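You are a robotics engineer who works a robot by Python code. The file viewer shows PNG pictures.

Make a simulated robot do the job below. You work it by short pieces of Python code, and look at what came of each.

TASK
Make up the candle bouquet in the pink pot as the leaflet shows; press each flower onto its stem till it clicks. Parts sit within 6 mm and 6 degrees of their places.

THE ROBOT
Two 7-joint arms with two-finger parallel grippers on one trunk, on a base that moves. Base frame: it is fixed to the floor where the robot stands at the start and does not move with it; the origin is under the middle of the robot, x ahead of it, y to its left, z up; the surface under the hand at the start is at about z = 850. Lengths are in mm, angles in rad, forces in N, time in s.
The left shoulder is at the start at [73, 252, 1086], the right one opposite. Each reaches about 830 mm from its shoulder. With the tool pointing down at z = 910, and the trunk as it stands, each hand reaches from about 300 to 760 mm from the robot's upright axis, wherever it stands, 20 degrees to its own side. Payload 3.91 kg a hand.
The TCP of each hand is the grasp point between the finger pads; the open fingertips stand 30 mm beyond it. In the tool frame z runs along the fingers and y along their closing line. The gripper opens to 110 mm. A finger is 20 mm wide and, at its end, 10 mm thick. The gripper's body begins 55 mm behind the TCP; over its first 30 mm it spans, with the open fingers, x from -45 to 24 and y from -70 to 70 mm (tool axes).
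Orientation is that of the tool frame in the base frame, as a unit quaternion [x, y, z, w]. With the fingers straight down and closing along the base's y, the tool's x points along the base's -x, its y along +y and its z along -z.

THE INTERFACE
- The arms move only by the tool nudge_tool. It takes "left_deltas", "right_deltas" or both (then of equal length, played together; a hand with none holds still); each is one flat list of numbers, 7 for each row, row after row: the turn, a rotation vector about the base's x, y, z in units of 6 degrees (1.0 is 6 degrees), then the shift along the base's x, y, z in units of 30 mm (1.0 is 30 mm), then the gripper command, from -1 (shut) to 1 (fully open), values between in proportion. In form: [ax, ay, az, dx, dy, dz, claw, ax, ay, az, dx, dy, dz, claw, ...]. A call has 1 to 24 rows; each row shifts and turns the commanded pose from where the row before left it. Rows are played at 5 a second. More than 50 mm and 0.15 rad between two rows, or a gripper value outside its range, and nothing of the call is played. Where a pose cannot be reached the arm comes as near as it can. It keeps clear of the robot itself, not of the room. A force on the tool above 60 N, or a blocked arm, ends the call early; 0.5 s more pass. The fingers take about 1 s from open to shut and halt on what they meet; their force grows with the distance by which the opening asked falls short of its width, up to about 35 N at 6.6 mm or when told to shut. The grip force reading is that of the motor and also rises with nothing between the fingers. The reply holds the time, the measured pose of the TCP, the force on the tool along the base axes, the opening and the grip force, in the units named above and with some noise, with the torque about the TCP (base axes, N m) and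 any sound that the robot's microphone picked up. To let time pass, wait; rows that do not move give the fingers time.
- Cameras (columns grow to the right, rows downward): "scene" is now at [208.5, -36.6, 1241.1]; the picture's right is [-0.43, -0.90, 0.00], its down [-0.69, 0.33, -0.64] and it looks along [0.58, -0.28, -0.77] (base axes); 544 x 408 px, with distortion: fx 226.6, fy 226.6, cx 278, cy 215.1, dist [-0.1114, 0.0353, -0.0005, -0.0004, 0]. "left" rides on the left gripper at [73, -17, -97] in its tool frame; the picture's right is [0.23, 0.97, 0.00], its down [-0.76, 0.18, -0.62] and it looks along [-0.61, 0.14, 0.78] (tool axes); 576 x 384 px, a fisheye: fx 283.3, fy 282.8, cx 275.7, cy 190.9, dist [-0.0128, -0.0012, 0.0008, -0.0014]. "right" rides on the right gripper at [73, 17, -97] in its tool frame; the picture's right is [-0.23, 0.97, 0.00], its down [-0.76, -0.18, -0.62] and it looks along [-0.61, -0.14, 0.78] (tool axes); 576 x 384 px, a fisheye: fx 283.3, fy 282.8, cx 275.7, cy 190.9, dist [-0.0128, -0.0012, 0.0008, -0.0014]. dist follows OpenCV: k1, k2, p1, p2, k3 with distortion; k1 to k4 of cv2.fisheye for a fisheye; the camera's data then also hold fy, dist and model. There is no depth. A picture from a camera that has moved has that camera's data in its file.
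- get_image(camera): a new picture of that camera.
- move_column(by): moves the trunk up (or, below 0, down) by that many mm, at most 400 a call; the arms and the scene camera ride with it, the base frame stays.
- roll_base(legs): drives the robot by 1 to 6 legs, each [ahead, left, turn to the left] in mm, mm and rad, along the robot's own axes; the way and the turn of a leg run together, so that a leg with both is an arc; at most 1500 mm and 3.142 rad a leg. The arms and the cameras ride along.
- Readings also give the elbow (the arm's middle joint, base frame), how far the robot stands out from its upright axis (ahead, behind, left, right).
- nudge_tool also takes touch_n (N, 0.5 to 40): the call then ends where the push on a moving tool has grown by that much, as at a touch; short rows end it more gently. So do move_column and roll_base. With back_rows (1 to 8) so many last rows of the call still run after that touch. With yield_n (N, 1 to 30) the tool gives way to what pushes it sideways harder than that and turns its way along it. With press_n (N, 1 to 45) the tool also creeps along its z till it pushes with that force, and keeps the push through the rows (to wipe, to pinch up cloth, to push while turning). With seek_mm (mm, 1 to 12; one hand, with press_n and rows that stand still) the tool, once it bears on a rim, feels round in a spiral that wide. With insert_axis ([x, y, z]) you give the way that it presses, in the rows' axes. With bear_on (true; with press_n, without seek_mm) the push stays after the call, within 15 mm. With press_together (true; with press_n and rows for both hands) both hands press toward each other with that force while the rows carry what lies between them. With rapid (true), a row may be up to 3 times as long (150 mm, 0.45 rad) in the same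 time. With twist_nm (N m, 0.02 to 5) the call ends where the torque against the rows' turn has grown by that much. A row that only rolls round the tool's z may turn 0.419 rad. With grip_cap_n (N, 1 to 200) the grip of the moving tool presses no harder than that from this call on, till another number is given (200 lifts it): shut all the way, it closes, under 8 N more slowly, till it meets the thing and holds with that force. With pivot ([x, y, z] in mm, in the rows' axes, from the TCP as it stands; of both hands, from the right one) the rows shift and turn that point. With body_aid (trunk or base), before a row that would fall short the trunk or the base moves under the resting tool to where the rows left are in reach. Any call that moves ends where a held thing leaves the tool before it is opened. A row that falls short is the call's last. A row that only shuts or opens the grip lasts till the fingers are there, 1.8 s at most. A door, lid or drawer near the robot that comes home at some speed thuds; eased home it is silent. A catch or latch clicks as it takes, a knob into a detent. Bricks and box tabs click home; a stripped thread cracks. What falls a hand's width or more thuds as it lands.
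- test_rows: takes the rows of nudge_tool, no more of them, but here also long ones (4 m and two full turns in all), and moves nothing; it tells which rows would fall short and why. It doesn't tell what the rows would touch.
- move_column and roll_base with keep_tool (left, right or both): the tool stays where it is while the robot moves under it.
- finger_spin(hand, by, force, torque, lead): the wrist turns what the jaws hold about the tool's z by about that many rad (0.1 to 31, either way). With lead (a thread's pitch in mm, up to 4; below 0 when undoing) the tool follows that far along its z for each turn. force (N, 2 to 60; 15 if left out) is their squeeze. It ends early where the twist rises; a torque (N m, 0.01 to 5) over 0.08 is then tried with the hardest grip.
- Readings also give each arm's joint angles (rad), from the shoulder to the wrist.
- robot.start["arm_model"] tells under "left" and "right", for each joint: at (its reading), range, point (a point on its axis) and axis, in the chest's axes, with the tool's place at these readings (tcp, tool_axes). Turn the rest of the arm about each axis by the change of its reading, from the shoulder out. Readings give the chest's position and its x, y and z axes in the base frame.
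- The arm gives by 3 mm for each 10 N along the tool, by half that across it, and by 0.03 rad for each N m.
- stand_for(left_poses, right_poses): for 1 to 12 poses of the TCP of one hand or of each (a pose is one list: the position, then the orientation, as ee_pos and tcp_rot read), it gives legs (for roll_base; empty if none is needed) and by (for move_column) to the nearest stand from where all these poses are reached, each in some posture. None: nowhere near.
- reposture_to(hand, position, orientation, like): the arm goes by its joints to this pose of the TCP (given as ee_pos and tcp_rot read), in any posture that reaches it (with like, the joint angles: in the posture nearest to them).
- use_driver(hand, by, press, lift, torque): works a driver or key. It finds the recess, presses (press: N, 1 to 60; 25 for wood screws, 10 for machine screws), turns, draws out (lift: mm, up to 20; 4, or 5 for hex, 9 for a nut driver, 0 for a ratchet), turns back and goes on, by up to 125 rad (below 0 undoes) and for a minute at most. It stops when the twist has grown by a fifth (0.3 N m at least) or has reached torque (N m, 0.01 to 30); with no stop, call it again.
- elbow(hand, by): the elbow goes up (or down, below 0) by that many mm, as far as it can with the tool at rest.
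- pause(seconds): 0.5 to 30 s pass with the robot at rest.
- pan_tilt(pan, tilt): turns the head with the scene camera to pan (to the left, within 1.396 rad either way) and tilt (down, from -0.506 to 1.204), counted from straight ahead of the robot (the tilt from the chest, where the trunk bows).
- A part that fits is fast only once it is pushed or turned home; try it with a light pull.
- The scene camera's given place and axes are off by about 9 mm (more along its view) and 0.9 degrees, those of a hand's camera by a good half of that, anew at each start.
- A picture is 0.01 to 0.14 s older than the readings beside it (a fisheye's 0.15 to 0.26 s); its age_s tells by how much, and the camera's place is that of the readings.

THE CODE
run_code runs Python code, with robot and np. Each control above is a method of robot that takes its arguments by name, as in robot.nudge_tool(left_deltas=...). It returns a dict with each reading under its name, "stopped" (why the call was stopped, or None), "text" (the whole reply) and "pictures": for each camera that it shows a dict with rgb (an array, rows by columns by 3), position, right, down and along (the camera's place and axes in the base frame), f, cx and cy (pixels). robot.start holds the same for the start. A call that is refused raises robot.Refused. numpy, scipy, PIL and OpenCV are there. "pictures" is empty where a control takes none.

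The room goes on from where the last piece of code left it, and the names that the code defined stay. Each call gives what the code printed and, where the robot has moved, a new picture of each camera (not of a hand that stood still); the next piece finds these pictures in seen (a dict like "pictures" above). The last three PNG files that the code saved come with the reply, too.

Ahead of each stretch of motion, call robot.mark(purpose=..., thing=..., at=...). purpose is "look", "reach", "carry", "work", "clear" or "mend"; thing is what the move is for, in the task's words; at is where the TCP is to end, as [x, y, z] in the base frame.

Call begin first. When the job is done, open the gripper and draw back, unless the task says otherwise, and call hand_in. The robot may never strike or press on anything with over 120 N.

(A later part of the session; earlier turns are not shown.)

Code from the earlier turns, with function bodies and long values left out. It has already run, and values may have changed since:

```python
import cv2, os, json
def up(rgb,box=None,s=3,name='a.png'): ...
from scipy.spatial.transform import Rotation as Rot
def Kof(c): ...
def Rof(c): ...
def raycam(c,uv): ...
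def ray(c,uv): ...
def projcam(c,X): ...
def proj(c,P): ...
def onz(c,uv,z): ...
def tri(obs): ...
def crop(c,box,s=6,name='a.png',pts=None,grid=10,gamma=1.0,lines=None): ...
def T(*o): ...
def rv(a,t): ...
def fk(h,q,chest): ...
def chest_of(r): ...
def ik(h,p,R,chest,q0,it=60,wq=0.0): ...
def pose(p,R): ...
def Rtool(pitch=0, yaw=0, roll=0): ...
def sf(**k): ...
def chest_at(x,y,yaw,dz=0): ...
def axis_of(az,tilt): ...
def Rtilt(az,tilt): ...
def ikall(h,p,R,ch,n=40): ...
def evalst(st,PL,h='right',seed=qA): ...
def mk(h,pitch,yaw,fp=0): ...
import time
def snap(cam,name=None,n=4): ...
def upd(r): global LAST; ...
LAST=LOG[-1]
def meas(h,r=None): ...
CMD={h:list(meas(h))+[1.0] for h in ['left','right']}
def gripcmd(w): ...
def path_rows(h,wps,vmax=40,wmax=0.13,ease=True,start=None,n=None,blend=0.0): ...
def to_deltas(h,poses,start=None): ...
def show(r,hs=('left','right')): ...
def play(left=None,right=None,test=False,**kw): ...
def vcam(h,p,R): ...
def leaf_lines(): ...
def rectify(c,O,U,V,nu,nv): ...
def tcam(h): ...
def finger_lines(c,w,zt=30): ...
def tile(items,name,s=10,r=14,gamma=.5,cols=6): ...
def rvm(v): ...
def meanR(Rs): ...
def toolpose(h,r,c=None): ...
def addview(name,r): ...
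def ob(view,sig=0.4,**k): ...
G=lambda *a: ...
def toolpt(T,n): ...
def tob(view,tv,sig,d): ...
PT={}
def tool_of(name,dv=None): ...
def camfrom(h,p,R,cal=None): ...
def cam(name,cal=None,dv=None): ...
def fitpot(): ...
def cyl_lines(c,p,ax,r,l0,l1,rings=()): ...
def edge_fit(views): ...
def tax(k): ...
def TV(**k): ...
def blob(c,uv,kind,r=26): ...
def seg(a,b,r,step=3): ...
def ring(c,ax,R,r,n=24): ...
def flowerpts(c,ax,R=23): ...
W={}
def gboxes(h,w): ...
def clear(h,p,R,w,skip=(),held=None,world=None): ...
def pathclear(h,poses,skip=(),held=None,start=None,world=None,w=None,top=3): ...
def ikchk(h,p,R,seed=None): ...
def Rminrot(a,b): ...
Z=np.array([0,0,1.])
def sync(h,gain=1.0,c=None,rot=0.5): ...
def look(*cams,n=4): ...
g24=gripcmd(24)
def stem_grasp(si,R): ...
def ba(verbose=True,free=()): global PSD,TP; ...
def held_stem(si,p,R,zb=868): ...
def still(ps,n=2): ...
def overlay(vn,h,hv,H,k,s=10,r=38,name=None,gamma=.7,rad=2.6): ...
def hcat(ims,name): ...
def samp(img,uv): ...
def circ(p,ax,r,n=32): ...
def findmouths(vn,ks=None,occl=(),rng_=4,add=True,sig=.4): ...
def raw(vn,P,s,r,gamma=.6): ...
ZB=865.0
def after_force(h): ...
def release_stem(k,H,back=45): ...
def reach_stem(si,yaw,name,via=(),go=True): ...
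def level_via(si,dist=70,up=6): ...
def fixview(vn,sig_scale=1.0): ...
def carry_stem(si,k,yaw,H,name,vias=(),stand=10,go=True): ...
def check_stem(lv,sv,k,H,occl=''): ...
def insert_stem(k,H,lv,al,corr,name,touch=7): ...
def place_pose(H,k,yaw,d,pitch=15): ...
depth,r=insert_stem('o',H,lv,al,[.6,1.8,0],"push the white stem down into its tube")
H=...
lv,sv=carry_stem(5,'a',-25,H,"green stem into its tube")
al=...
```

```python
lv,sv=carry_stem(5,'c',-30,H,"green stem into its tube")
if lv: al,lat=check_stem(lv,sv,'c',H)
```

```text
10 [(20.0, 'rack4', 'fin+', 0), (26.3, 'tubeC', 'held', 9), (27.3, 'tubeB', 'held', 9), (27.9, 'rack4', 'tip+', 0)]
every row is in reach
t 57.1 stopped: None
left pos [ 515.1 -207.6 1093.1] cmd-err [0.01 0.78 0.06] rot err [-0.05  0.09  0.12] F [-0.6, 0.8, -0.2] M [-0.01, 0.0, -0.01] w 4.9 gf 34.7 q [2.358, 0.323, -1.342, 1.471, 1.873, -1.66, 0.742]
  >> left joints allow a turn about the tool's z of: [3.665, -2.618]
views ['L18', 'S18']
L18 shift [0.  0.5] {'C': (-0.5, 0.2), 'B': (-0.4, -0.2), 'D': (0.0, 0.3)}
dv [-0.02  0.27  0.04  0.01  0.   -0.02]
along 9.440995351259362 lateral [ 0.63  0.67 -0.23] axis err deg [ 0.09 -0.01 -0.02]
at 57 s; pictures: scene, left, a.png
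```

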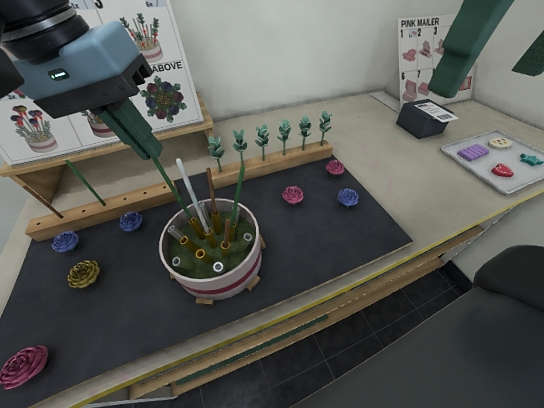

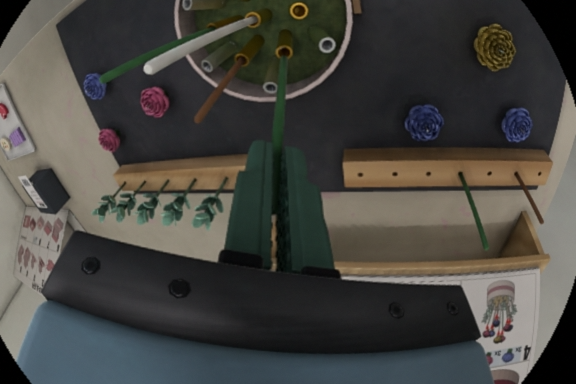

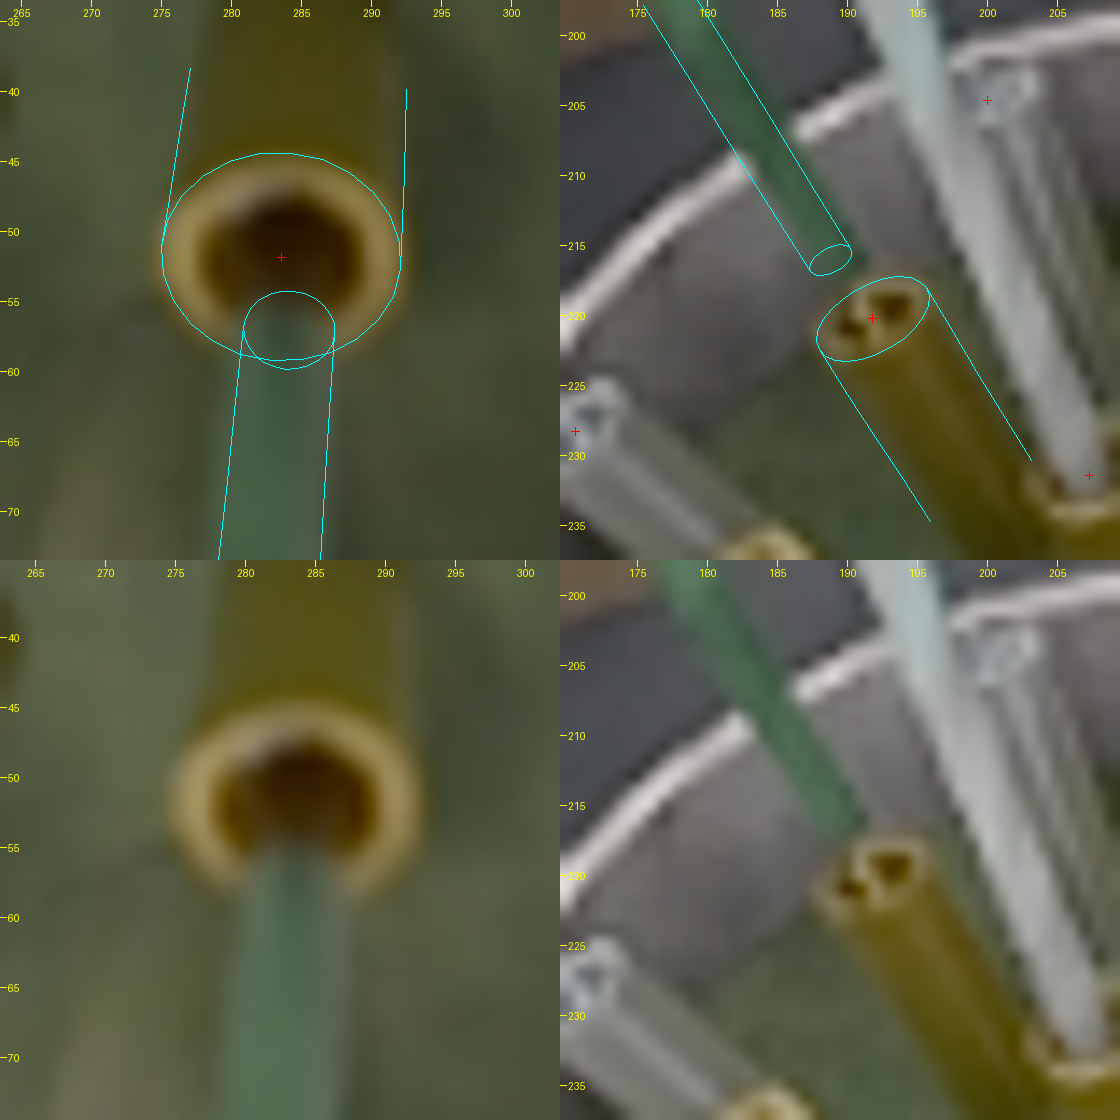

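```python
depth,r=insert_stem('c',H,lv,al,[-.4,-.3,0],"push the green stem down into its tube")
if depth>31 and r['stopped']:
    release_stem('c',H,back=50); look('left')
def trial(si,k,pitch,y0,y1):
    Rg=Rtool(pitch,y0); pg=stem_grasp(si,Rg); Hh=held_stem(si,pg,Rg,ZB)
    wp=[(pg+[0,0,45],Rg,g24),(pg,Rg,g24),(pg+[0,0,50],Rg,-1),(pg+[-35,-10,105],Rg,-1)]+[(*place_pose(Hh,k,y1,d,pitch),-1) for d in (38,-36,15)]
    print(si,k,pitch,y0,y1,ikchk('left',pg+[0,0,45],Rg),clear('left',*place_pose(Hh,k,y1,-36,pitch),24)[0],end=' -> '); play(left=wp,test=True)
trial(4,'a',3,-10,-25); trial(4,'a',0,-10,-25); trial(2,'b',15,0,-50); trial(2,'b',8,0,-50)
```

```text
t 59.9 stopped: stopped in row 8 (left hand): the force on the tool changed by as much as was asked; the commanded pose now lies on the row's line, as far along as the tool got
left pos [ 504.7 -214.6 1049.4] cmd-err [2.21 0.5  8.9 ] rot err [-0.05  0.09  0.12] F [-0.1, 0.6, 0.8] M [0.02, 0.02, 0.03] w 4.9 gf 34.4 q [2.29, 0.347, -1.379, 1.58, 1.82, -1.581, 0.794]
  >> left joints allow a turn about the tool's z of: [3.665, -2.269]
  >> stopped in row 8 (left hand): the force on the tool changed by as much as was asked; the commanded pose now lies on the row's line, as far along as the tool got
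depth 35.24796188633018
stem top [ 509.14 -215.23 1052.26] out 109.71137096255407 lateral [ 0.01 -0.21  0.02]
t 61.4 stopped: None
left pos [ 517.1 -208.7 1098.8] cmd-err [ 1.   -0.93  1.39] rot err [-0.05  0.09  0.12] F [0.1, 0.6, 0.2] M [0.04, -0.02, 0.0] w 23.7 gf 0.1 q [2.353, 0.314, -1.33, 1.459, 1.868, -1.672, 0.74]
  >> left joints allow a turn about the tool's z of: [3.665, -2.618]
views ['L19']
4 a 3 -10 -25 err 0/0 margin 0.24 j6 q4 0.89 (np.float64(30.960870240722343), 'stemf', 'tip-') -> left hand would fall short: row 5 (row 5: the arm would meet the robot's body; short by 38.0 mm and 0.052 rad; the last pose is in reach with the trunk moved by 50.0 mm; with body_aid the robot looks for a place from which the rows are in reach)
4 a 0 -10 -25 err 0/0 margin 0.20 j6 q4 0.79 (np.float64(31.119576332779552), 'stemf', 'tip-') -> left hand would fall short: row 5 (row 5: the arm would meet the robot's body; short by 32.0 mm and 0.035 rad; another posture of the arm reaches the last pose; with body_aid the robot looks for a place from which the rows are in reach)
2 b 15 0 -50 err 0/0 margin 0.40 j6 q4 1.26 (np.float64(24.216328744269013), 'stemo', 'tip-') -> every row is in reach
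2 b 8 0 -50 err 0/0 margin 0.33 j6 q4 1.10 (np.float64(20.45235272395941), 'stemo', 'body') -> every row is in reach
at 61 s; pictures: scene, left
```

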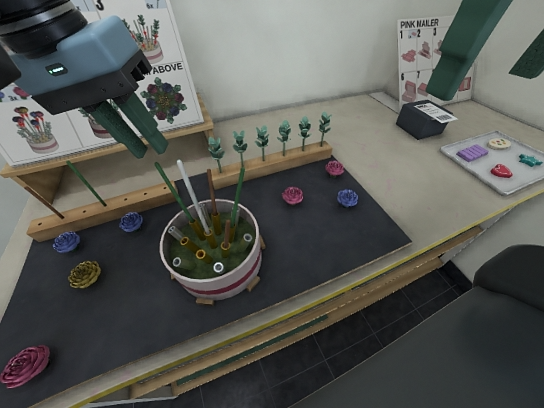

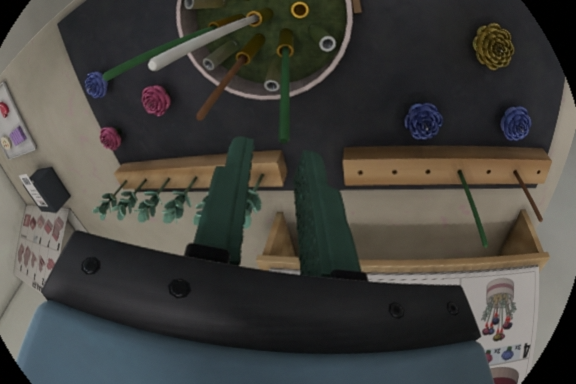

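```python
def trial(si,k,pitch,y0,y1,hi=38):
    Rg=Rtool(pitch,y0); pg=stem_grasp(si,Rg); Hh=held_stem(si,pg,Rg,ZB)
    wp=[(pg+[0,0,45],Rg,g24),(pg,Rg,g24),(pg+[0,0,50],Rg,-1),(pg+[-35,-10,105],Rg,-1)]+[(*place_pose(Hh,k,y1,d,pitch),-1) for d in (hi,-36,12)]
    print(si,k,pitch,y0,y1,hi,end=' -> '); play(left=wp,test=True)
for pitch,y1,hi in [(3,-25,20),(0,-25,20),(3,-60,20),(3,0,20),(3,0,30),(8,-90,25),(8,20,25)]: trial(4,'a',pitch,-10,y1,hi)
```

```text
4 a 3 -10 -25 20 -> left hand would fall short: row 5 (row 5: the arm would meet the robot's body; short by 15.0 mm and 0.017 rad; another posture of the arm reaches the last pose; with body_aid the robot looks for a place from which the rows are in reach)
4 a 0 -10 -25 20 -> left hand would fall short: row 5 (row 5: the arm would meet the robot's body; short by 4.0 mm and 0.0 rad; another posture of the arm reaches the last pose; with body_aid the robot looks for a place from which the rows are in reach)
4 a 3 -10 -60 20 -> left hand would fall short: row 5 (row 5: the arm would meet the robot's body; short by 13.0 mm and 0.035 rad; another posture of the arm reaches the last pose; with body_aid the robot looks for a place from which the rows are in reach)
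4 a 3 -10 0 20 -> left hand would fall short: row 5 (row 5: the arm would meet the robot's body; short by 15.0 mm and 0.017 rad; another posture of the arm reaches the last pose; with body_aid the robot looks for a place from which the rows are in reach)
4 a 3 -10 0 30 -> left hand would fall short: row 5 (row 5: the arm would meet the robot's body; short by 31.0 mm and 0.035 rad; another posture of the arm reaches the last pose; with body_aid the robot looks for a place from which the rows are in reach)
4 a 8 -10 -90 25 -> left hand would fall short: row 5 (row 5: the arm would meet the robot's body; short by 12.0 mm and 0.052 rad; another posture of the arm reaches the last pose; with body_aid the robot looks for a place from which the rows are in reach)
4 a 8 -10 20 25 -> left hand would fall short: row 5, 7 (row 5: the arm would meet the robot's body; short by 34.0 mm and 0.07 rad; the last pose is in reach with the trunk moved by 50.0 mm; with body_aid the robot looks for a place from which the rows are in reach)
at 61 s; pictures: scene
```

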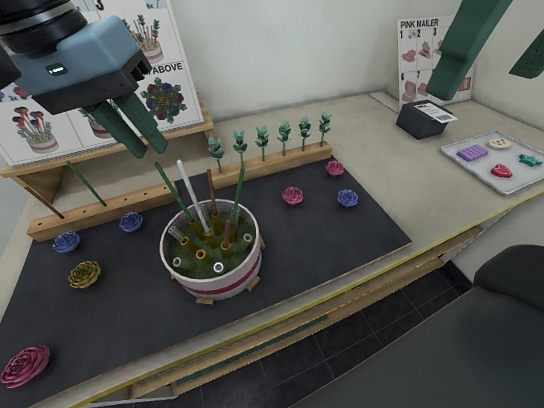

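```python
GD=[16.5,13.]
def stem_grasp(si,R):
    top=PT['t%d'%si]; ax=top-PT['s%d'%si]; ax/=np.linalg.norm(ax)
    return top-ax*GD[0]-R@np.array([0,0,GD[1]])
GD[:]=[30,4]
for pitch,y1,hi in [(5,-25,25),(5,-25,30),(5,-40,25),(8,-40,25)]: trial(4,'a',pitch,-10,y1,hi)
Rg=Rtool(5,-10); pg=stem_grasp(4,Rg); Hh=held_stem(4,pg,Rg,ZB); print(Hh,clear('left',pg,Rg,24,skip=['rack4'])[:2],clear('left',*place_pose(Hh,'a',-25,-36,5),24)[:2])
p,R=place_pose(Hh,'a',-25,-36,5); play(left=[(p,R,g24),(p+tax('a')*68,R,g24)],test=True)
```

```text
4 a 5 -10 -25 25 -> every row is in reach
4 a 5 -10 -25 30 -> every row is in reach
4 a 5 -10 -40 25 -> every row is in reach
4 a 8 -10 -40 25 -> every row is in reach
{'top': array([ -2.72,   0.  , -25.88]), 'ax': array([-0.09,  0.  , -1.  ]), 'tip': array([ 10.47,   0.  , 119.08])} [(np.float64(55.08549352733401), 'rack2', 'fin+'), (np.float64(56.049527450420584), 'racks', 'tip+')] [(np.float64(24.981945678239644), 'stemf', 'tip-'), (np.float64(26.474214073935535), 'stemf', 'fin-')]
every row is in reach
at 61 s; pictures: scene
```

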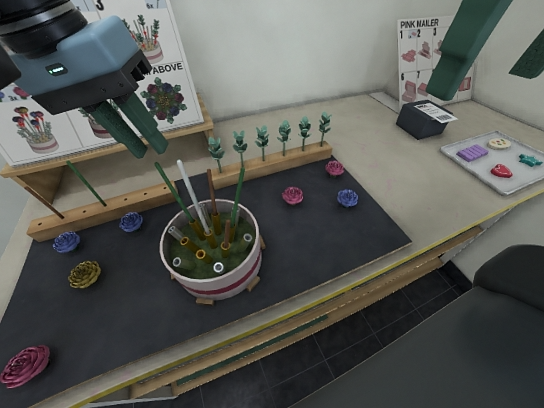

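```python
def reach_stem(si,yaw,name,via=(),go=True,pitch=15,pre=42):
    Rg=Rtool(pitch,yaw); pg=stem_grasp(si,Rg)
    ps=path_rows('left',list(via)+[(pg+[-15,0,pre+20],Rg,g24),(pg+[0,0,pre],Rg,g24),(pg,Rg,g24)],vmax=34,wmax=.11,blend=.5)
    pc=pathclear('left',ps,top=4); print(len(ps),pc)
    t=play(left=ps,test=True)
    if not go or pc[0][0]<5 or 'every row' not in t['text']: print('NOT PLAYED'); return None
    robot.mark(purpose="reach",thing=name,at=[float(x) for x in pg])
    r=play(left=ps+[(pg,Rg,g24),(pg,Rg,-1.0)])
    lv,=look('left'); p,R=tool_of(lv); c=cam(lv)
    H=held_stem(si,p,R,ZB); print(H)
    crop(c,(170,20,390,280),3,'g.png',pts=proj(c,[PT[k] for k in PT if k[0] in 'st']),gamma=.7,lines=cyl_lines(c,p+R@H['top'],R@H['ax'],2.7,-(PT['t%d'%si][2]-895),0))
    return H,lv
def carry_stem(si,k,yaw,H,name,vias=(),stand=10,go=True,pitch=15,hi=38):
    W.pop('rack%d'%si,None)
    p,R,_=CMD['left']
    p1,R1=place_pose(H,k,yaw,hi,pitch); p2,_=place_pose(H,k,yaw,stand,pitch)
    wp=[(p+[0,0,52],R,-1),(p+[-35,-10,105],R,-1)]
    for v,u in vias:
        Rv=rvm(u*Rot.from_matrix(R1@R.T).as_rotvec())@R; wp.append((np.array(v)-Rv@H['tip'],Rv,-1))
    ps=path_rows('left',wp+[(p1,R1,-1),(p2,R1,-1)],vmax=34,wmax=.11,blend=.6)
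    pc=pathclear('left',ps,skip=['racks','tube'+k],held=seg(H['top'],H['tip'],3),w=6,top=4); print(len(ps),pc)
    t=play(left=ps,test=True)
    if not go or pc[0][0]<6 or 'every row' not in t['text']: print('NOT PLAYED'); return None,None
    robot.mark(purpose="carry",thing=name,at=[float(x) for x in place_pose(H,k,yaw,-36,pitch)[0]])
    play(left=still(ps))
    return look('left','scene')
res=reach_stem(4,-10,"green stem",via=level_via(4,50,5),pitch=5,pre=64)
if res:
    H,gv=res
    if 3.5<LAST['left_grip_width']<6.5:
        lv,sv=carry_stem(4,'a',-25,H,"green stem into its tube",pitch=5,hi=28)
        if lv: al,lat=check_stem(lv,sv,'a',H)
```

```text
10 [(7.7, 'rack4', 'tip+', 7), (8.6, 'rack4', 'fin+', 9), (9.2, 'rack4', 'tip-', 9), (9.3, 'rack4', 'fin-', 9)]
every row is in reach
t 64.5 stopped: None
left pos [658.3 -52.9 984.7] cmd-err [-3.34 -0.75  0.16] rot err [0.2  0.03 0.13] F [0.7, 1.5, 0.0] M [0.21, -0.02, -0.01] w 5.0 gf 35.0 q [2.238, 0.387, -1.545, 1.07, 1.597, -1.627, 0.515]
  >> left joints allow a turn about the tool's z of: [3.491, -2.443]
views ['L20']
{'top': array([ -5.27,   0.  , -24.22]), 'ax': array([-0.09,  0.  , -1.  ]), 'tip': array([  7.7 ,   0.  , 120.75])}
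14 [(24.2, 'tubeb', 'held', 11), (26.0, 'tubeF', 'held', 13), (27.0, 'tubeA', 'held', 12), (27.2, 'tubeB', 'held', 10)]
every row is in reach
t 67.7 stopped: None
left pos [ 387.5 -207.2 1073.6] cmd-err [ 0.75 -0.59  1.59] rot err [0.09 0.03 0.07] F [0.0, -0.1, 0.1] M [0.0, -0.02, -0.01] w 4.9 gf 34.6 q [2.466, 0.405, -1.363, 2.122, 1.712, -1.571, 1.328]
  >> left joints allow a turn about the tool's z of: [4.189, -1.745]
views ['L21', 'S21']
L21 shift [-1.  -0.5] {'b': (-1.0, -0.5), 'B': (-1.0, -0.6), 'A': (-1.6, -1.1), 'F': (-1.0, -0.4), 'E': (-1.1, -0.4)}
dv [ 0.44  0.86  0.38  0.03 -0.01 -0.  ]
along 11.758477362645387 lateral [ 1.15 -1.22  0.43] axis err deg [-0.1  -0.01 -0.02]
at 68 s; pictures: scene, left, g.png, a.png
```

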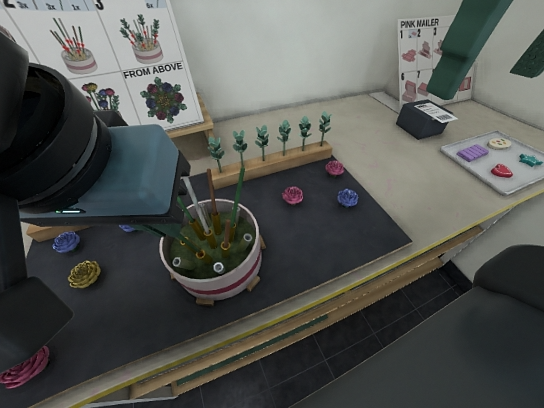

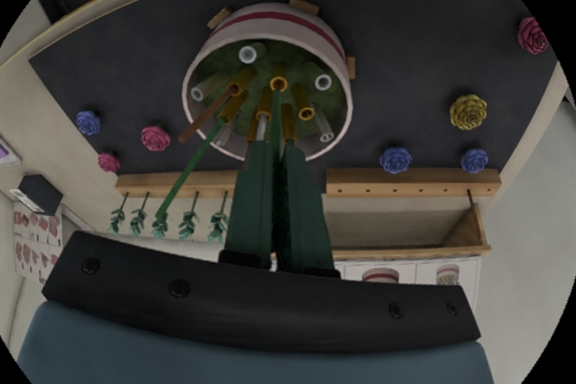

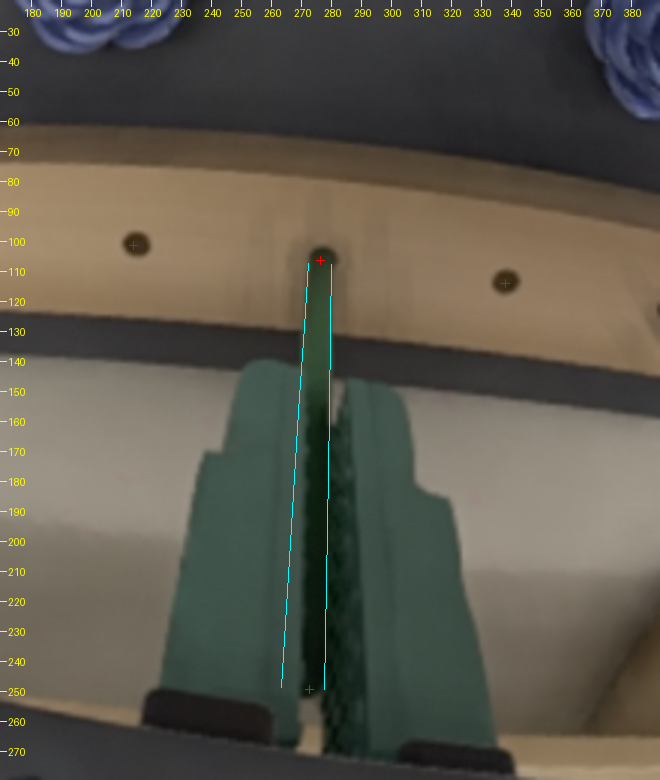

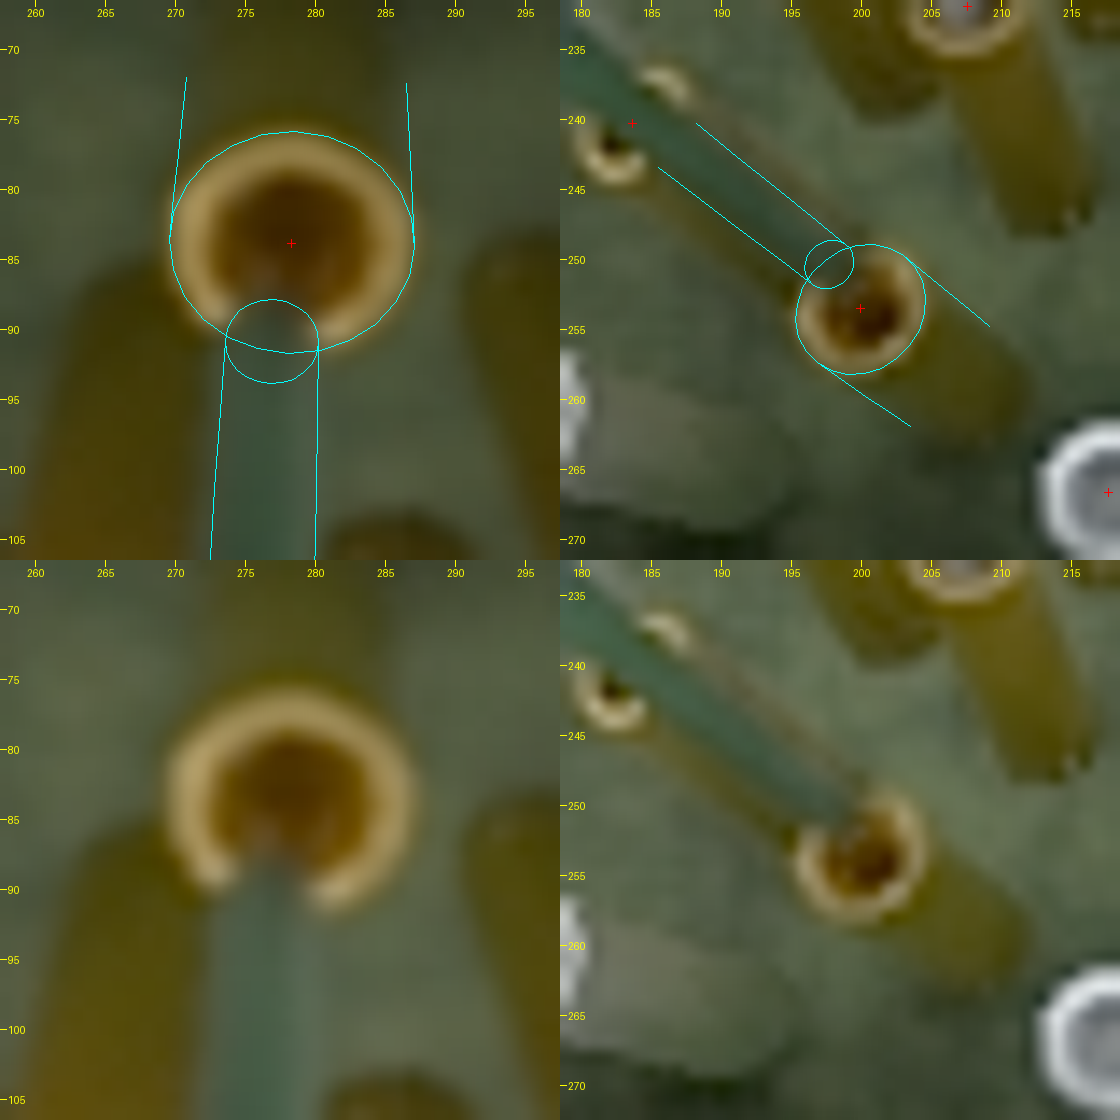

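```python
depth,r=insert_stem('a',H,lv,al,[-1.2,1.5,0],"push the green stem down into its tube")
if depth>31 and r['stopped']:
    release_stem('a',H,back=68); look('left')
    GD[:]=[16.5,13.]
    res=reach_stem(2,0,"brown stem",via=level_via(2,70,0))
    if res: H,gv=res
```

```text
t 70.5 stopped: stopped in row 8 (left hand): the force on the tool changed by as much as was asked; the commanded pose now lies on the row's line, as far along as the tool got
left pos [ 394.5 -211.8 1028.4] cmd-err [-3.33  1.06 11.74] rot err [-0.07 -0.16  0.06] F [0.5, -0.5, 0.1] M [-0.07, -0.08, -0.01] w 4.9 gf 34.8 q [2.384, 0.4, -1.429, 2.159, 1.593, -1.525, 1.354]
  >> left joints allow a turn about the tool's z of: [4.363, -1.571]
  >> stopped in row 8 (left hand): the force on the tool changed by as much as was asked; the commanded pose now lies on the row's line, as far along as the tool got
depth 33.842932167652364
stem top [ 391.65 -210.6  1053.36] out 111.28623880030018 lateral [-2.03 -0.38 -0.4 ]
t 72.1 stopped: None
left pos [ 381.5 -204.6 1088.1] cmd-err [ 1.8  -1.11 -6.48] rot err [-0.07 -0.16  0.06] F [-0.7, 0.6, 0.4] M [0.0, 0.01, -0.01] w 23.8 gf 0.0 q [2.473, 0.41, -1.318, 2.119, 1.742, -1.607, 1.332]
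  >> left hand out of reach, approached as far as the arm can: row 5 (row 5: the arm would meet the robot's body; short by 6.0 mm and 0.0 rad)
  >> left joints allow a turn about the tool's z of: [4.363, -1.571]
views ['L22']
14 [(7.6, 'stema', 'tip-', 1), (8.3, 'rack2', 'fin+', 13), (8.3, 'rack2', 'tip+', 12), (9.4, 'rack2', 'tip-', 13)]
every row is in reach
t 75.8 stopped: None
left pos [665.   35.9 969.1] cmd-err [ 2.65  0.23 -6.78] rot err [ 0.03 -0.06 -0.23] F [0.5, 1.3, 0.3] M [0.01, 0.01, 0.0] w 4.7 gf 34.8 q [2.194, 0.648, -1.513, 1.299, 1.45, -1.487, 0.653]
  >> left joints allow a turn about the tool's z of: [3.665, -2.269]
views ['L23']
{'top': array([-3.68,  0.  , -9.17]), 'ax': array([-0.27,  0.  , -0.96]), 'tip': array([ 27.83,   0.  , 101.24])}
at 76 s; pictures: scene, left, g.png
```

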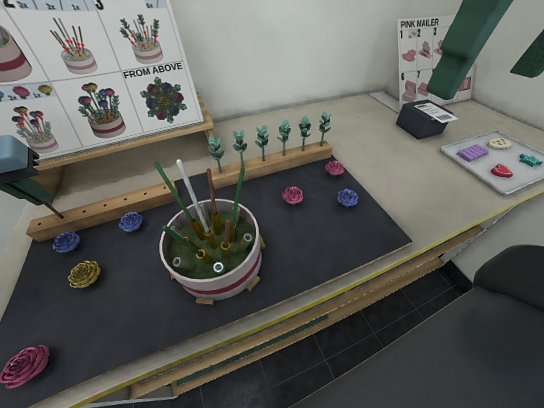

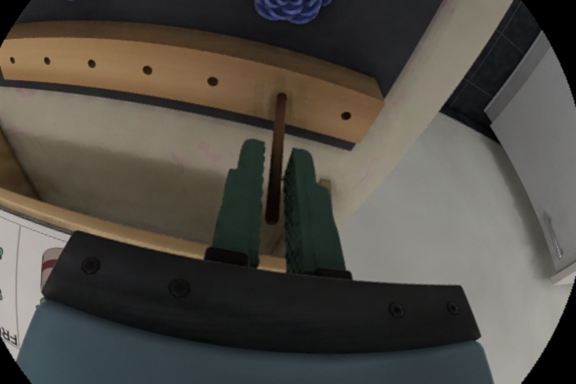

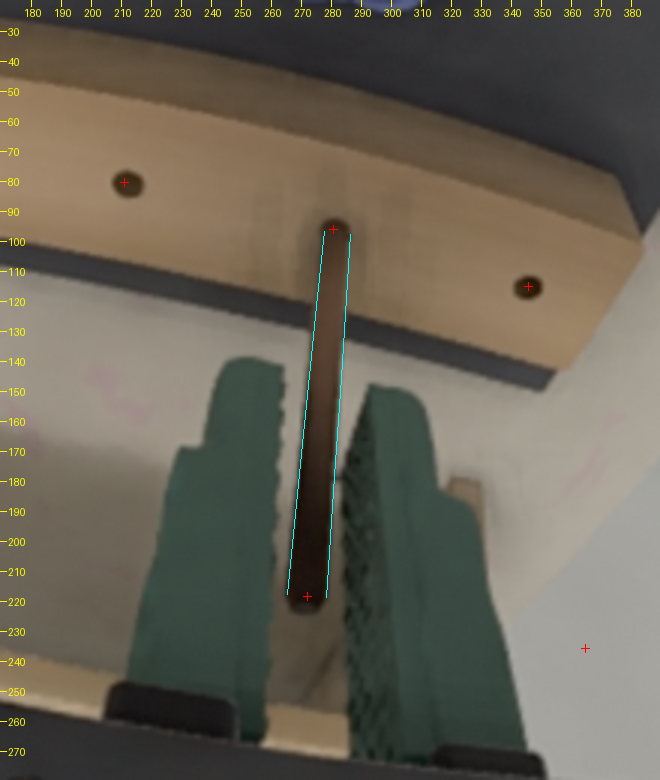

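```python
def play(left=None,right=None,test=False,**kw):
    a={}; hs=[]
    n=max(len(left or []),len(right or []))
    for h,ps in (('left',left),('right',right)):
        if ps:
            ps=list(ps)+[ps[-1]]*(n-len(ps)); a[h+'_deltas']=to_deltas(h,ps); hs.append((h,ps))
    if test: 
        t=robot.test_rows(**a); print(t['text']); return t
    r=upd(robot.nudge_tool(**a,**kw))
    for h,ps in hs: CMD[h]=[np.array(ps[-1][0]),ps[-1][1],ps[-1][2]]
    show(r,[h for h,_ in hs])
    for h,ps in hs:
        p,R=toolpose(h,r)
        if r['stopped'] or 'out of reach' in r['text'] or np.linalg.norm(p-CMD[h][0])>4:
            CMD[h][0]=p; print('  (re-synced',h,')')
            if np.linalg.norm(Rot.from_matrix(R@CMD[h][1].T).as_rotvec())>.012: CMD[h][1]=R
    return r
CMD['left'][0]=tool_of('L23')[0]
lv,sv=carry_stem(2,'b',-50,H,"brown stem into its tube")
if lv: al,lat=check_stem(lv,sv,'b',H)
```

```text
14 [(26.7, 'tubeA', 'held', 13), (27.1, 'tubeB', 'held', 13), (31.4, 'tubea', 'held', 13), (31.8, 'tubec', 'held', 13)]
every row is in reach
t 79.2 stopped: None
left pos [ 452.8 -179.6 1057.4] cmd-err [ 0.5  -1.89  0.25] rot err [0.08 0.34 0.3 ] F [-0.8, 0.3, -0.2] M [0.02, -0.01, 0.0] w 4.7 gf 34.9 q [2.232, 0.623, -1.283, 2.018, 1.719, -1.367, 0.6]
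  >> left joints allow a turn about the tool's z of: [3.491, -2.443]
views ['L24', 'S24']
L24 shift [-2.  -0.5] {'B': (-2.8, -0.9), 'A': (-2.0, -0.5), 'F': (-1.8, -0.0)}
dv [ 0.94  1.22  0.29  0.02 -0.02  0.01]
along 9.851384597908263 lateral [ 1.21 -0.52  0.12] axis err deg [-0.07 -0.17  0.05]
at 79 s; pictures: scene, left, a.png
```

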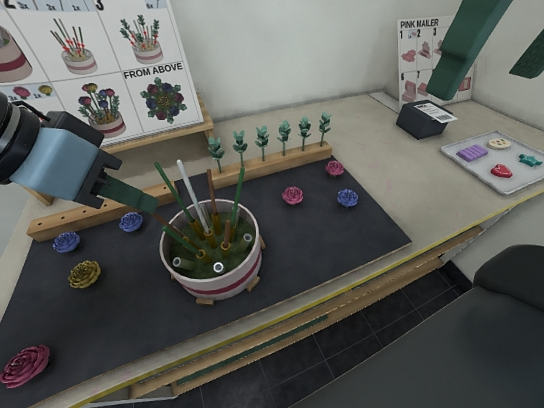

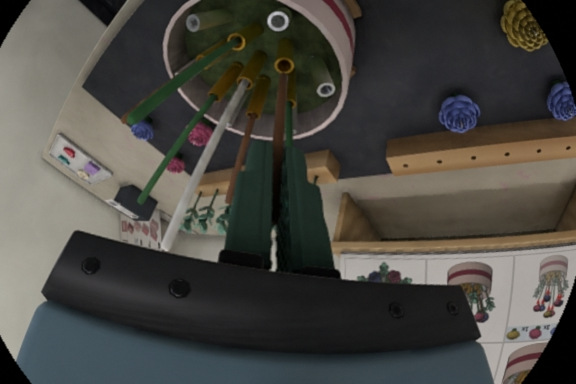

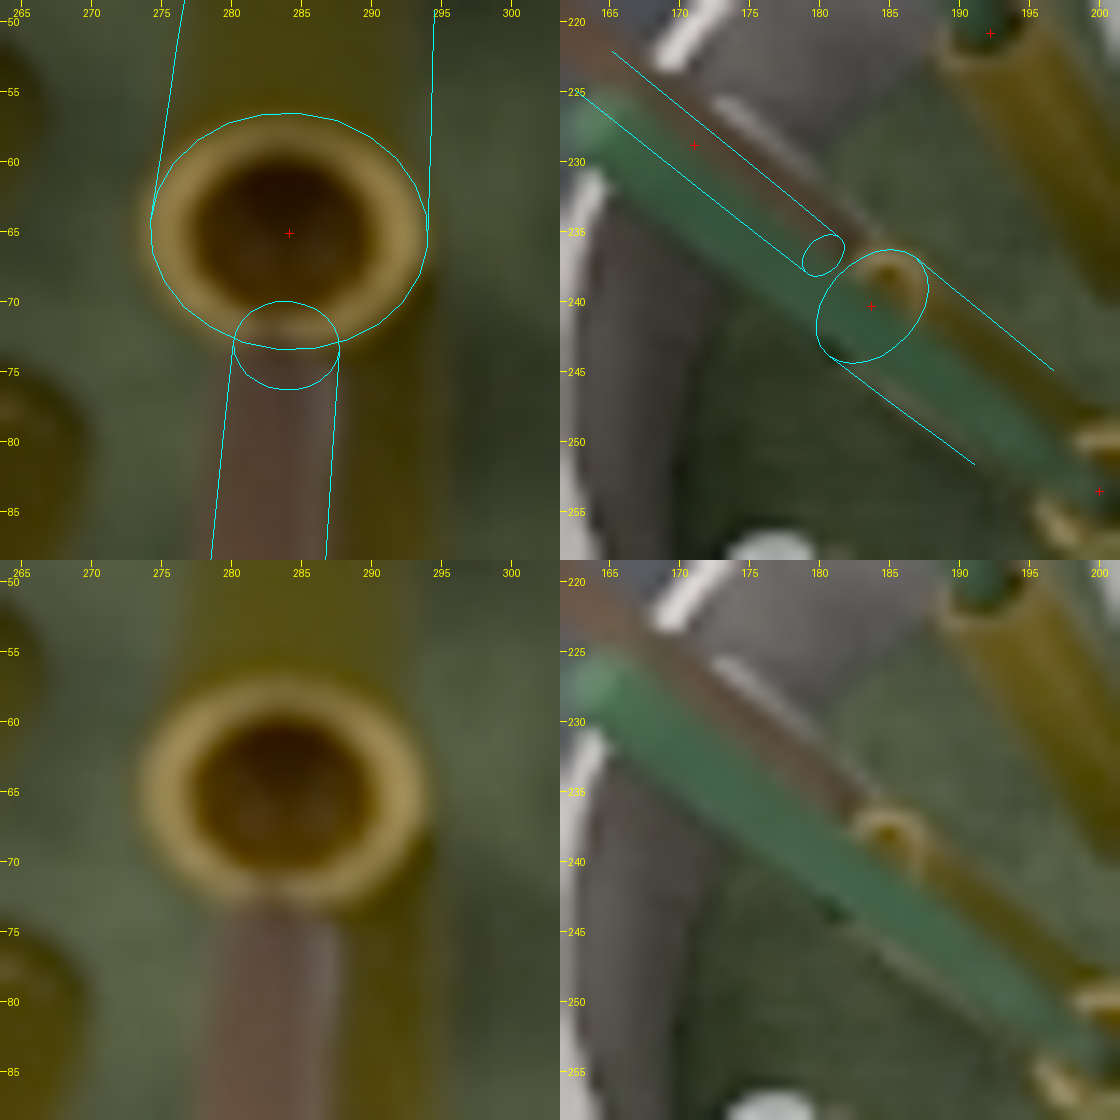

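```python
depth,r=insert_stem('b',H,lv,al,[-1.9,1.2,0],"push the brown stem down into its tube")
if depth>31 and r['stopped']:
    release_stem('b',H,back=55); look('left','scene','right')
```

```text
t 82.0 stopped: stopped in row 8 (left hand): the force on the tool changed by as much as was asked; the commanded pose now lies on the row's line, as far along as the tool got
left pos [ 451.2 -189.2 1013.8] cmd-err [1.36 1.29 9.98] rot err [ 0.13 -0.03 -0.13] F [0.4, 0.2, 0.9] M [0.01, -0.05, 0.0] w 4.7 gf 34.8 q [2.182, 0.621, -1.347, 2.066, 1.628, -1.295, 0.628]
  >> left joints allow a turn about the tool's z of: [3.491, -2.269]
  >> stopped in row 8 (left hand): the force on the tool changed by as much as was asked; the commanded pose now lies on the row's line, as far along as the tool got
  (re-synced left )
depth 34.28965570665408
stem top [ 451.21 -187.25 1023.55] out 79.98308338648289 lateral [-1.39 -0.21  0.07]
t 83.6 stopped: None
left pos [ 450.1 -173.2 1066.4] cmd-err [-0.91  1.81 -0.65] rot err [ 0.13 -0.03 -0.13] F [0.6, 0.1, 0.0] M [-0.01, -0.01, 0.03] w 23.8 gf 0.1 q [2.255, 0.635, -1.265, 2.018, 1.747, -1.382, 0.59]
  >> left joints allow a turn about the tool's z of: [3.491, -2.443]
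views ['L25', 'S25', 'R25']
at 84 s; pictures: scene, left
```

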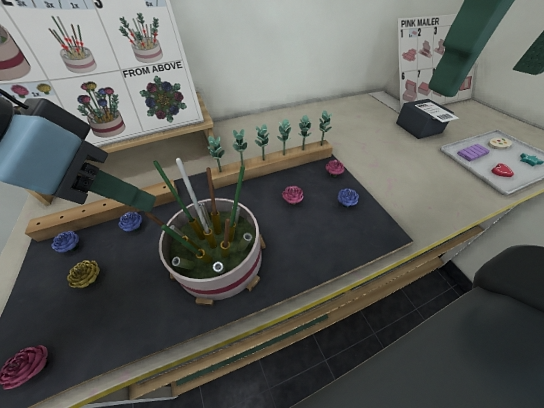

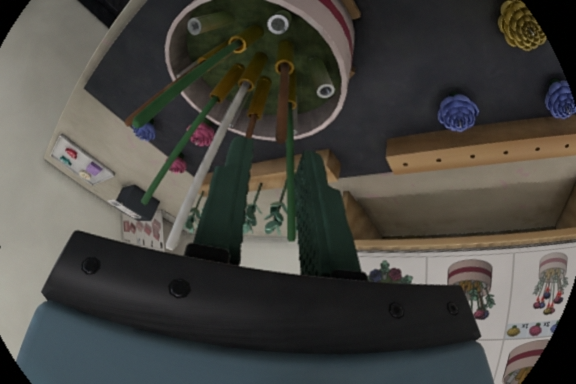

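```python
def ruler(c,g): return proj(c,[g+[0,0,z] for z in range(0,121,10)])
c=cam('L8'); crop(c,(0,80,140,220),8,'a.png',gamma=.6,pts=np.r_[ruler(c,PT['g1']),ruler(c,PT['g2'])])
c=cam('S25'); crop(c,(200,105,340,180),10,'b.png',gamma=.8,pts=np.r_[ruler(c,PT['g1']),ruler(c,PT['g4'])])
c=cam('L18'); crop(c,(85,165,245,240),9,'c.png',gamma=.6)
for i in range(1,7): print(PT['g%d'%i])
```

```text
[ 652.43 -314.45  892.1 ]
[ 650.59 -369.04  891.68]
[ 648.36 -424.03  891.58]
[ 646.22 -479.06  891.58]
[ 643.6  -533.62  892.32]
[ 642.31 -589.5   891.73]
at 84 s; pictures: a.png, b.png, c.png
```

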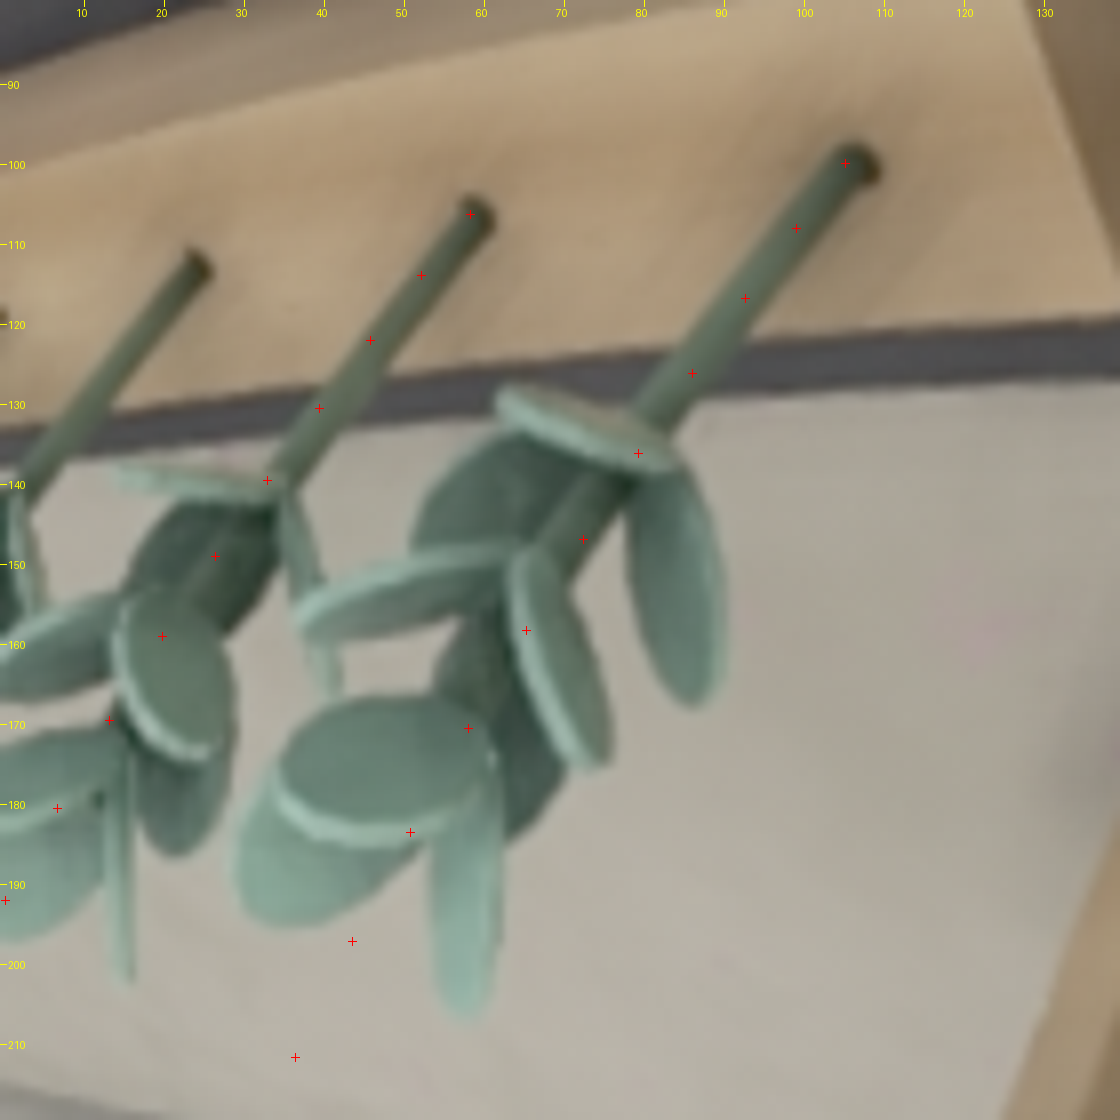

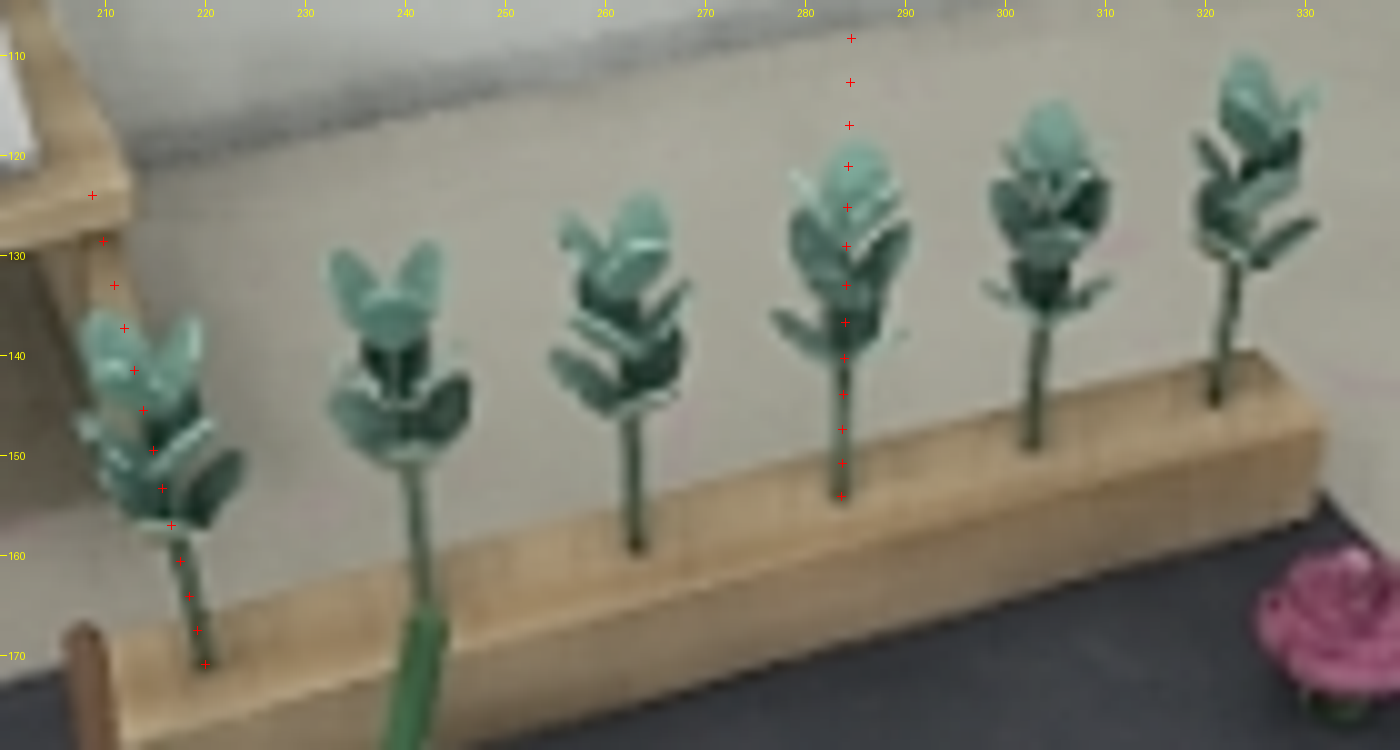

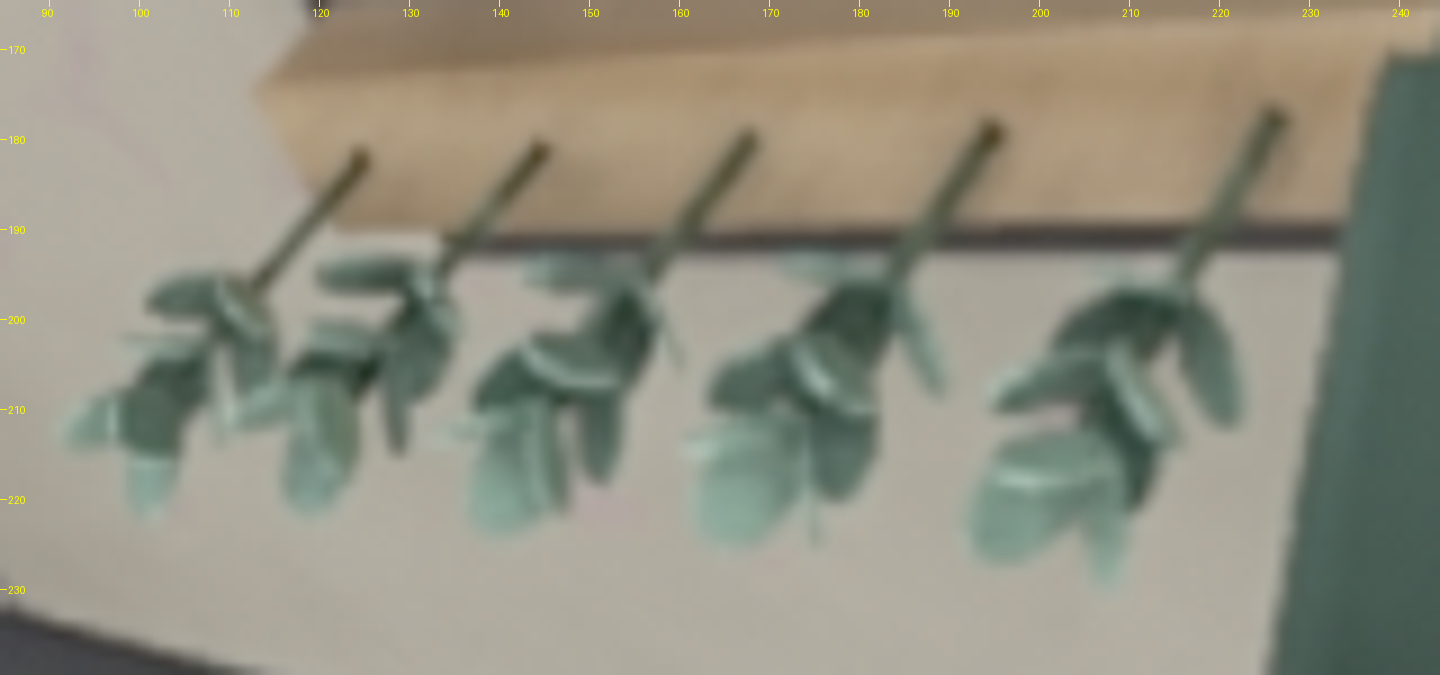

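```python
def sprig_geom(th,base,ax,rot):
    # th: h1,dh,L1,L3,wid,el1,el3,doff ; base at rack-top level ; returns leaf polygons and stalk
    h1,dh,L1,L3,wd,e1,e3,do=th; R=Rminrot(Z,ax); t=np.linspace(0,2*np.pi,16,endpoint=False)[:,None]; out=[]
    for w in range(3):
        L=L1+(L3-L1)*w/2; e=np.radians(e1+(e3-e1)*w/2)
        for j in range(3):
            a=np.radians(rot+do*w+120*j); d=np.array([np.cos(a)*np.cos(e),np.sin(a)*np.cos(e),np.sin(e)]); s=np.array([-np.sin(a),np.cos(a),0])
            c=np.array([0,0,h1+dh*w])+d*L/2
            out.append(base+(c+np.cos(t)*d*L/2+np.sin(t)*s*wd/2*L/L1)@R.T)
    return out
def greenmask(c,box,s=3):
    a=cv2.resize(np.asarray(c['rgb'],np.float32)[box[1]:box[3],box[0]:box[2]],None,fx=s,fy=s,interpolation=cv2.INTER_CUBIC)
    f=(a[...,1]-a[...,0])/(a[...,1]+a[...,0]+20); return f
SV={'L8':(0,90,120,215),'L18':(85,172,236,236),'S25':(203,106,335,174),'S0':(297,94,402,150),'L3':(0,48,115,130)}
SD={}
for v,b in SV.items():
    f=greenmask(cam(v),b); bg=np.percentile(f,25); fg=np.percentile(f,93); SD[v]=(cam(v),b,np.clip((f-bg)/(fg-bg)*1.6-.3,0,1))
def render(v,th,rots,leans,s=3):
    c,b,m=SD[v]; im=np.zeros(m.shape,np.uint8)
    for i in range(6):
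        g=PT['g%d'%(i+1)]; ax=np.array([*leans[i],1.]); ax/=np.linalg.norm(ax); px=c['f']/np.linalg.norm(g+[0,0,60]-c['position'])*s
        Ls=np.array(sprig_geom(th,g,ax,rots[i])); U=((proj(c,Ls.reshape(-1,3))-b[:2]+.5)*s-.5).reshape(9,-1,2)
        for u in U:
            u=np.round(u*16).astype(np.int32); cv2.fillConvexPoly(im,u,255,cv2.LINE_AA,4); cv2.polylines(im,[u],True,255,max(1,int(px*1.0)),cv2.LINE_AA,4)
        u=np.round(((proj(c,[g,g+ax*(th[0]+2*th[1])])-b[:2]+.5)*s-.5)*16).astype(int); cv2.line(im,tuple(map(int,u[0])),tuple(map(int,u[1])),255,max(1,int(px*3.6)),cv2.LINE_AA,4)
    return cv2.GaussianBlur(im.astype(np.float32)/255,(0,0),1.8)
def cost(x): return sum(((render(v,x[:8],x[8:14],x[14:].reshape(6,2)/100)-SD[v][2])**2).sum() for v in SD)
best=None
t0=time.time()
for do in [40,60,80]:
    x=np.r_[[38,16,22,20,12,42,50,do],np.zeros(6),np.zeros(12)]
    for rep in range(2):
        for i in range(6):
            cs=[]
            for a in range(0,120,10): x[8+i]=a; cs.append(cost(x))
            x[8+i]=10*np.argmin(cs)
    c0=cost(x); print(do,c0,x[8:14],time.time()-t0)
    if best is None or c0<best[0]: best=(c0,x.copy())
XS=best[1]
```

```text
40 29719.912 [ 40.  60.  80.  90. 110.   0.] 4.435038328170776
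60 25548.791 [ 20.  50.  60.  80.  90. 110.] 9.238464832305908
80 28147.64 [ 10.  30.  50.  60.  70. 100.] 14.104524374008179
at 84 s; pictures: none, as the robot has not moved
```

```python
step=np.r_[[1.5,1,1.5,1.5,1,3,3,4],np.full(6,5.),np.full(12,.8)]; x=XS.copy(); c0=cost(x); t0=time.time()
for it in range(7):
    for j in range(len(x)):
        for sg in (1,-1):
            moved=False
            while True:
                y=x.copy(); y[j]+=sg*step[j]; c1=cost(y)
                if c1<c0: x,c0,moved=y,c1,True
                else: break
            if moved: break
    if it in (2,4): step*=.5
XS=x; print(c0,x[:8],x[8:14],x[14:].reshape(6,2),time.time()-t0)
def sprig_lines(c,base,ax,rot): return [proj(c,np.r_[L,L[:1]]) for L in sprig_geom(XS[:8],base,ax,rot)]
SAX=[np.array([*XS[14+2*i:16+2*i]/100,1]) for i in range(6)]; SAX=[a/np.linalg.norm(a) for a in SAX]
for v,nm,s in [('L8','a.png',7),('S25','b.png',10)]:
    c=cam(v); crop(c,SV[v],s,nm,gamma=.7,lines=sum([sprig_lines(c,PT['g%d'%(i+1)],SAX[i],XS[8+i]) for i in range(6)],[]))
for L in sprig_geom(XS[:8],np.zeros(3),Z,0)[::3]: print('tip r',np.hypot(*L[0,:2]),'z',L[0,2])
```

```text
11394.984 [40.25 16.   22.   22.25 14.5  39.75 52.25 60.  ] [ 28.75  45.    62.5   78.75  95.   112.5 ] [[-3.4  0.4]
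 [ 2.  -1.8]
 [-1.   0.8]
 [-0.8  0.6]
 [-4.4  4.8]
 [ 0.6 -0.8]] 16.492330312728882
tip r 16.914520305616108 z 54.31765804357286
tip r 15.369316446405314 z 72.16539308249264
tip r 13.621834480766497 z 89.84284301580053
at 84 s; pictures: a.png, b.png
```

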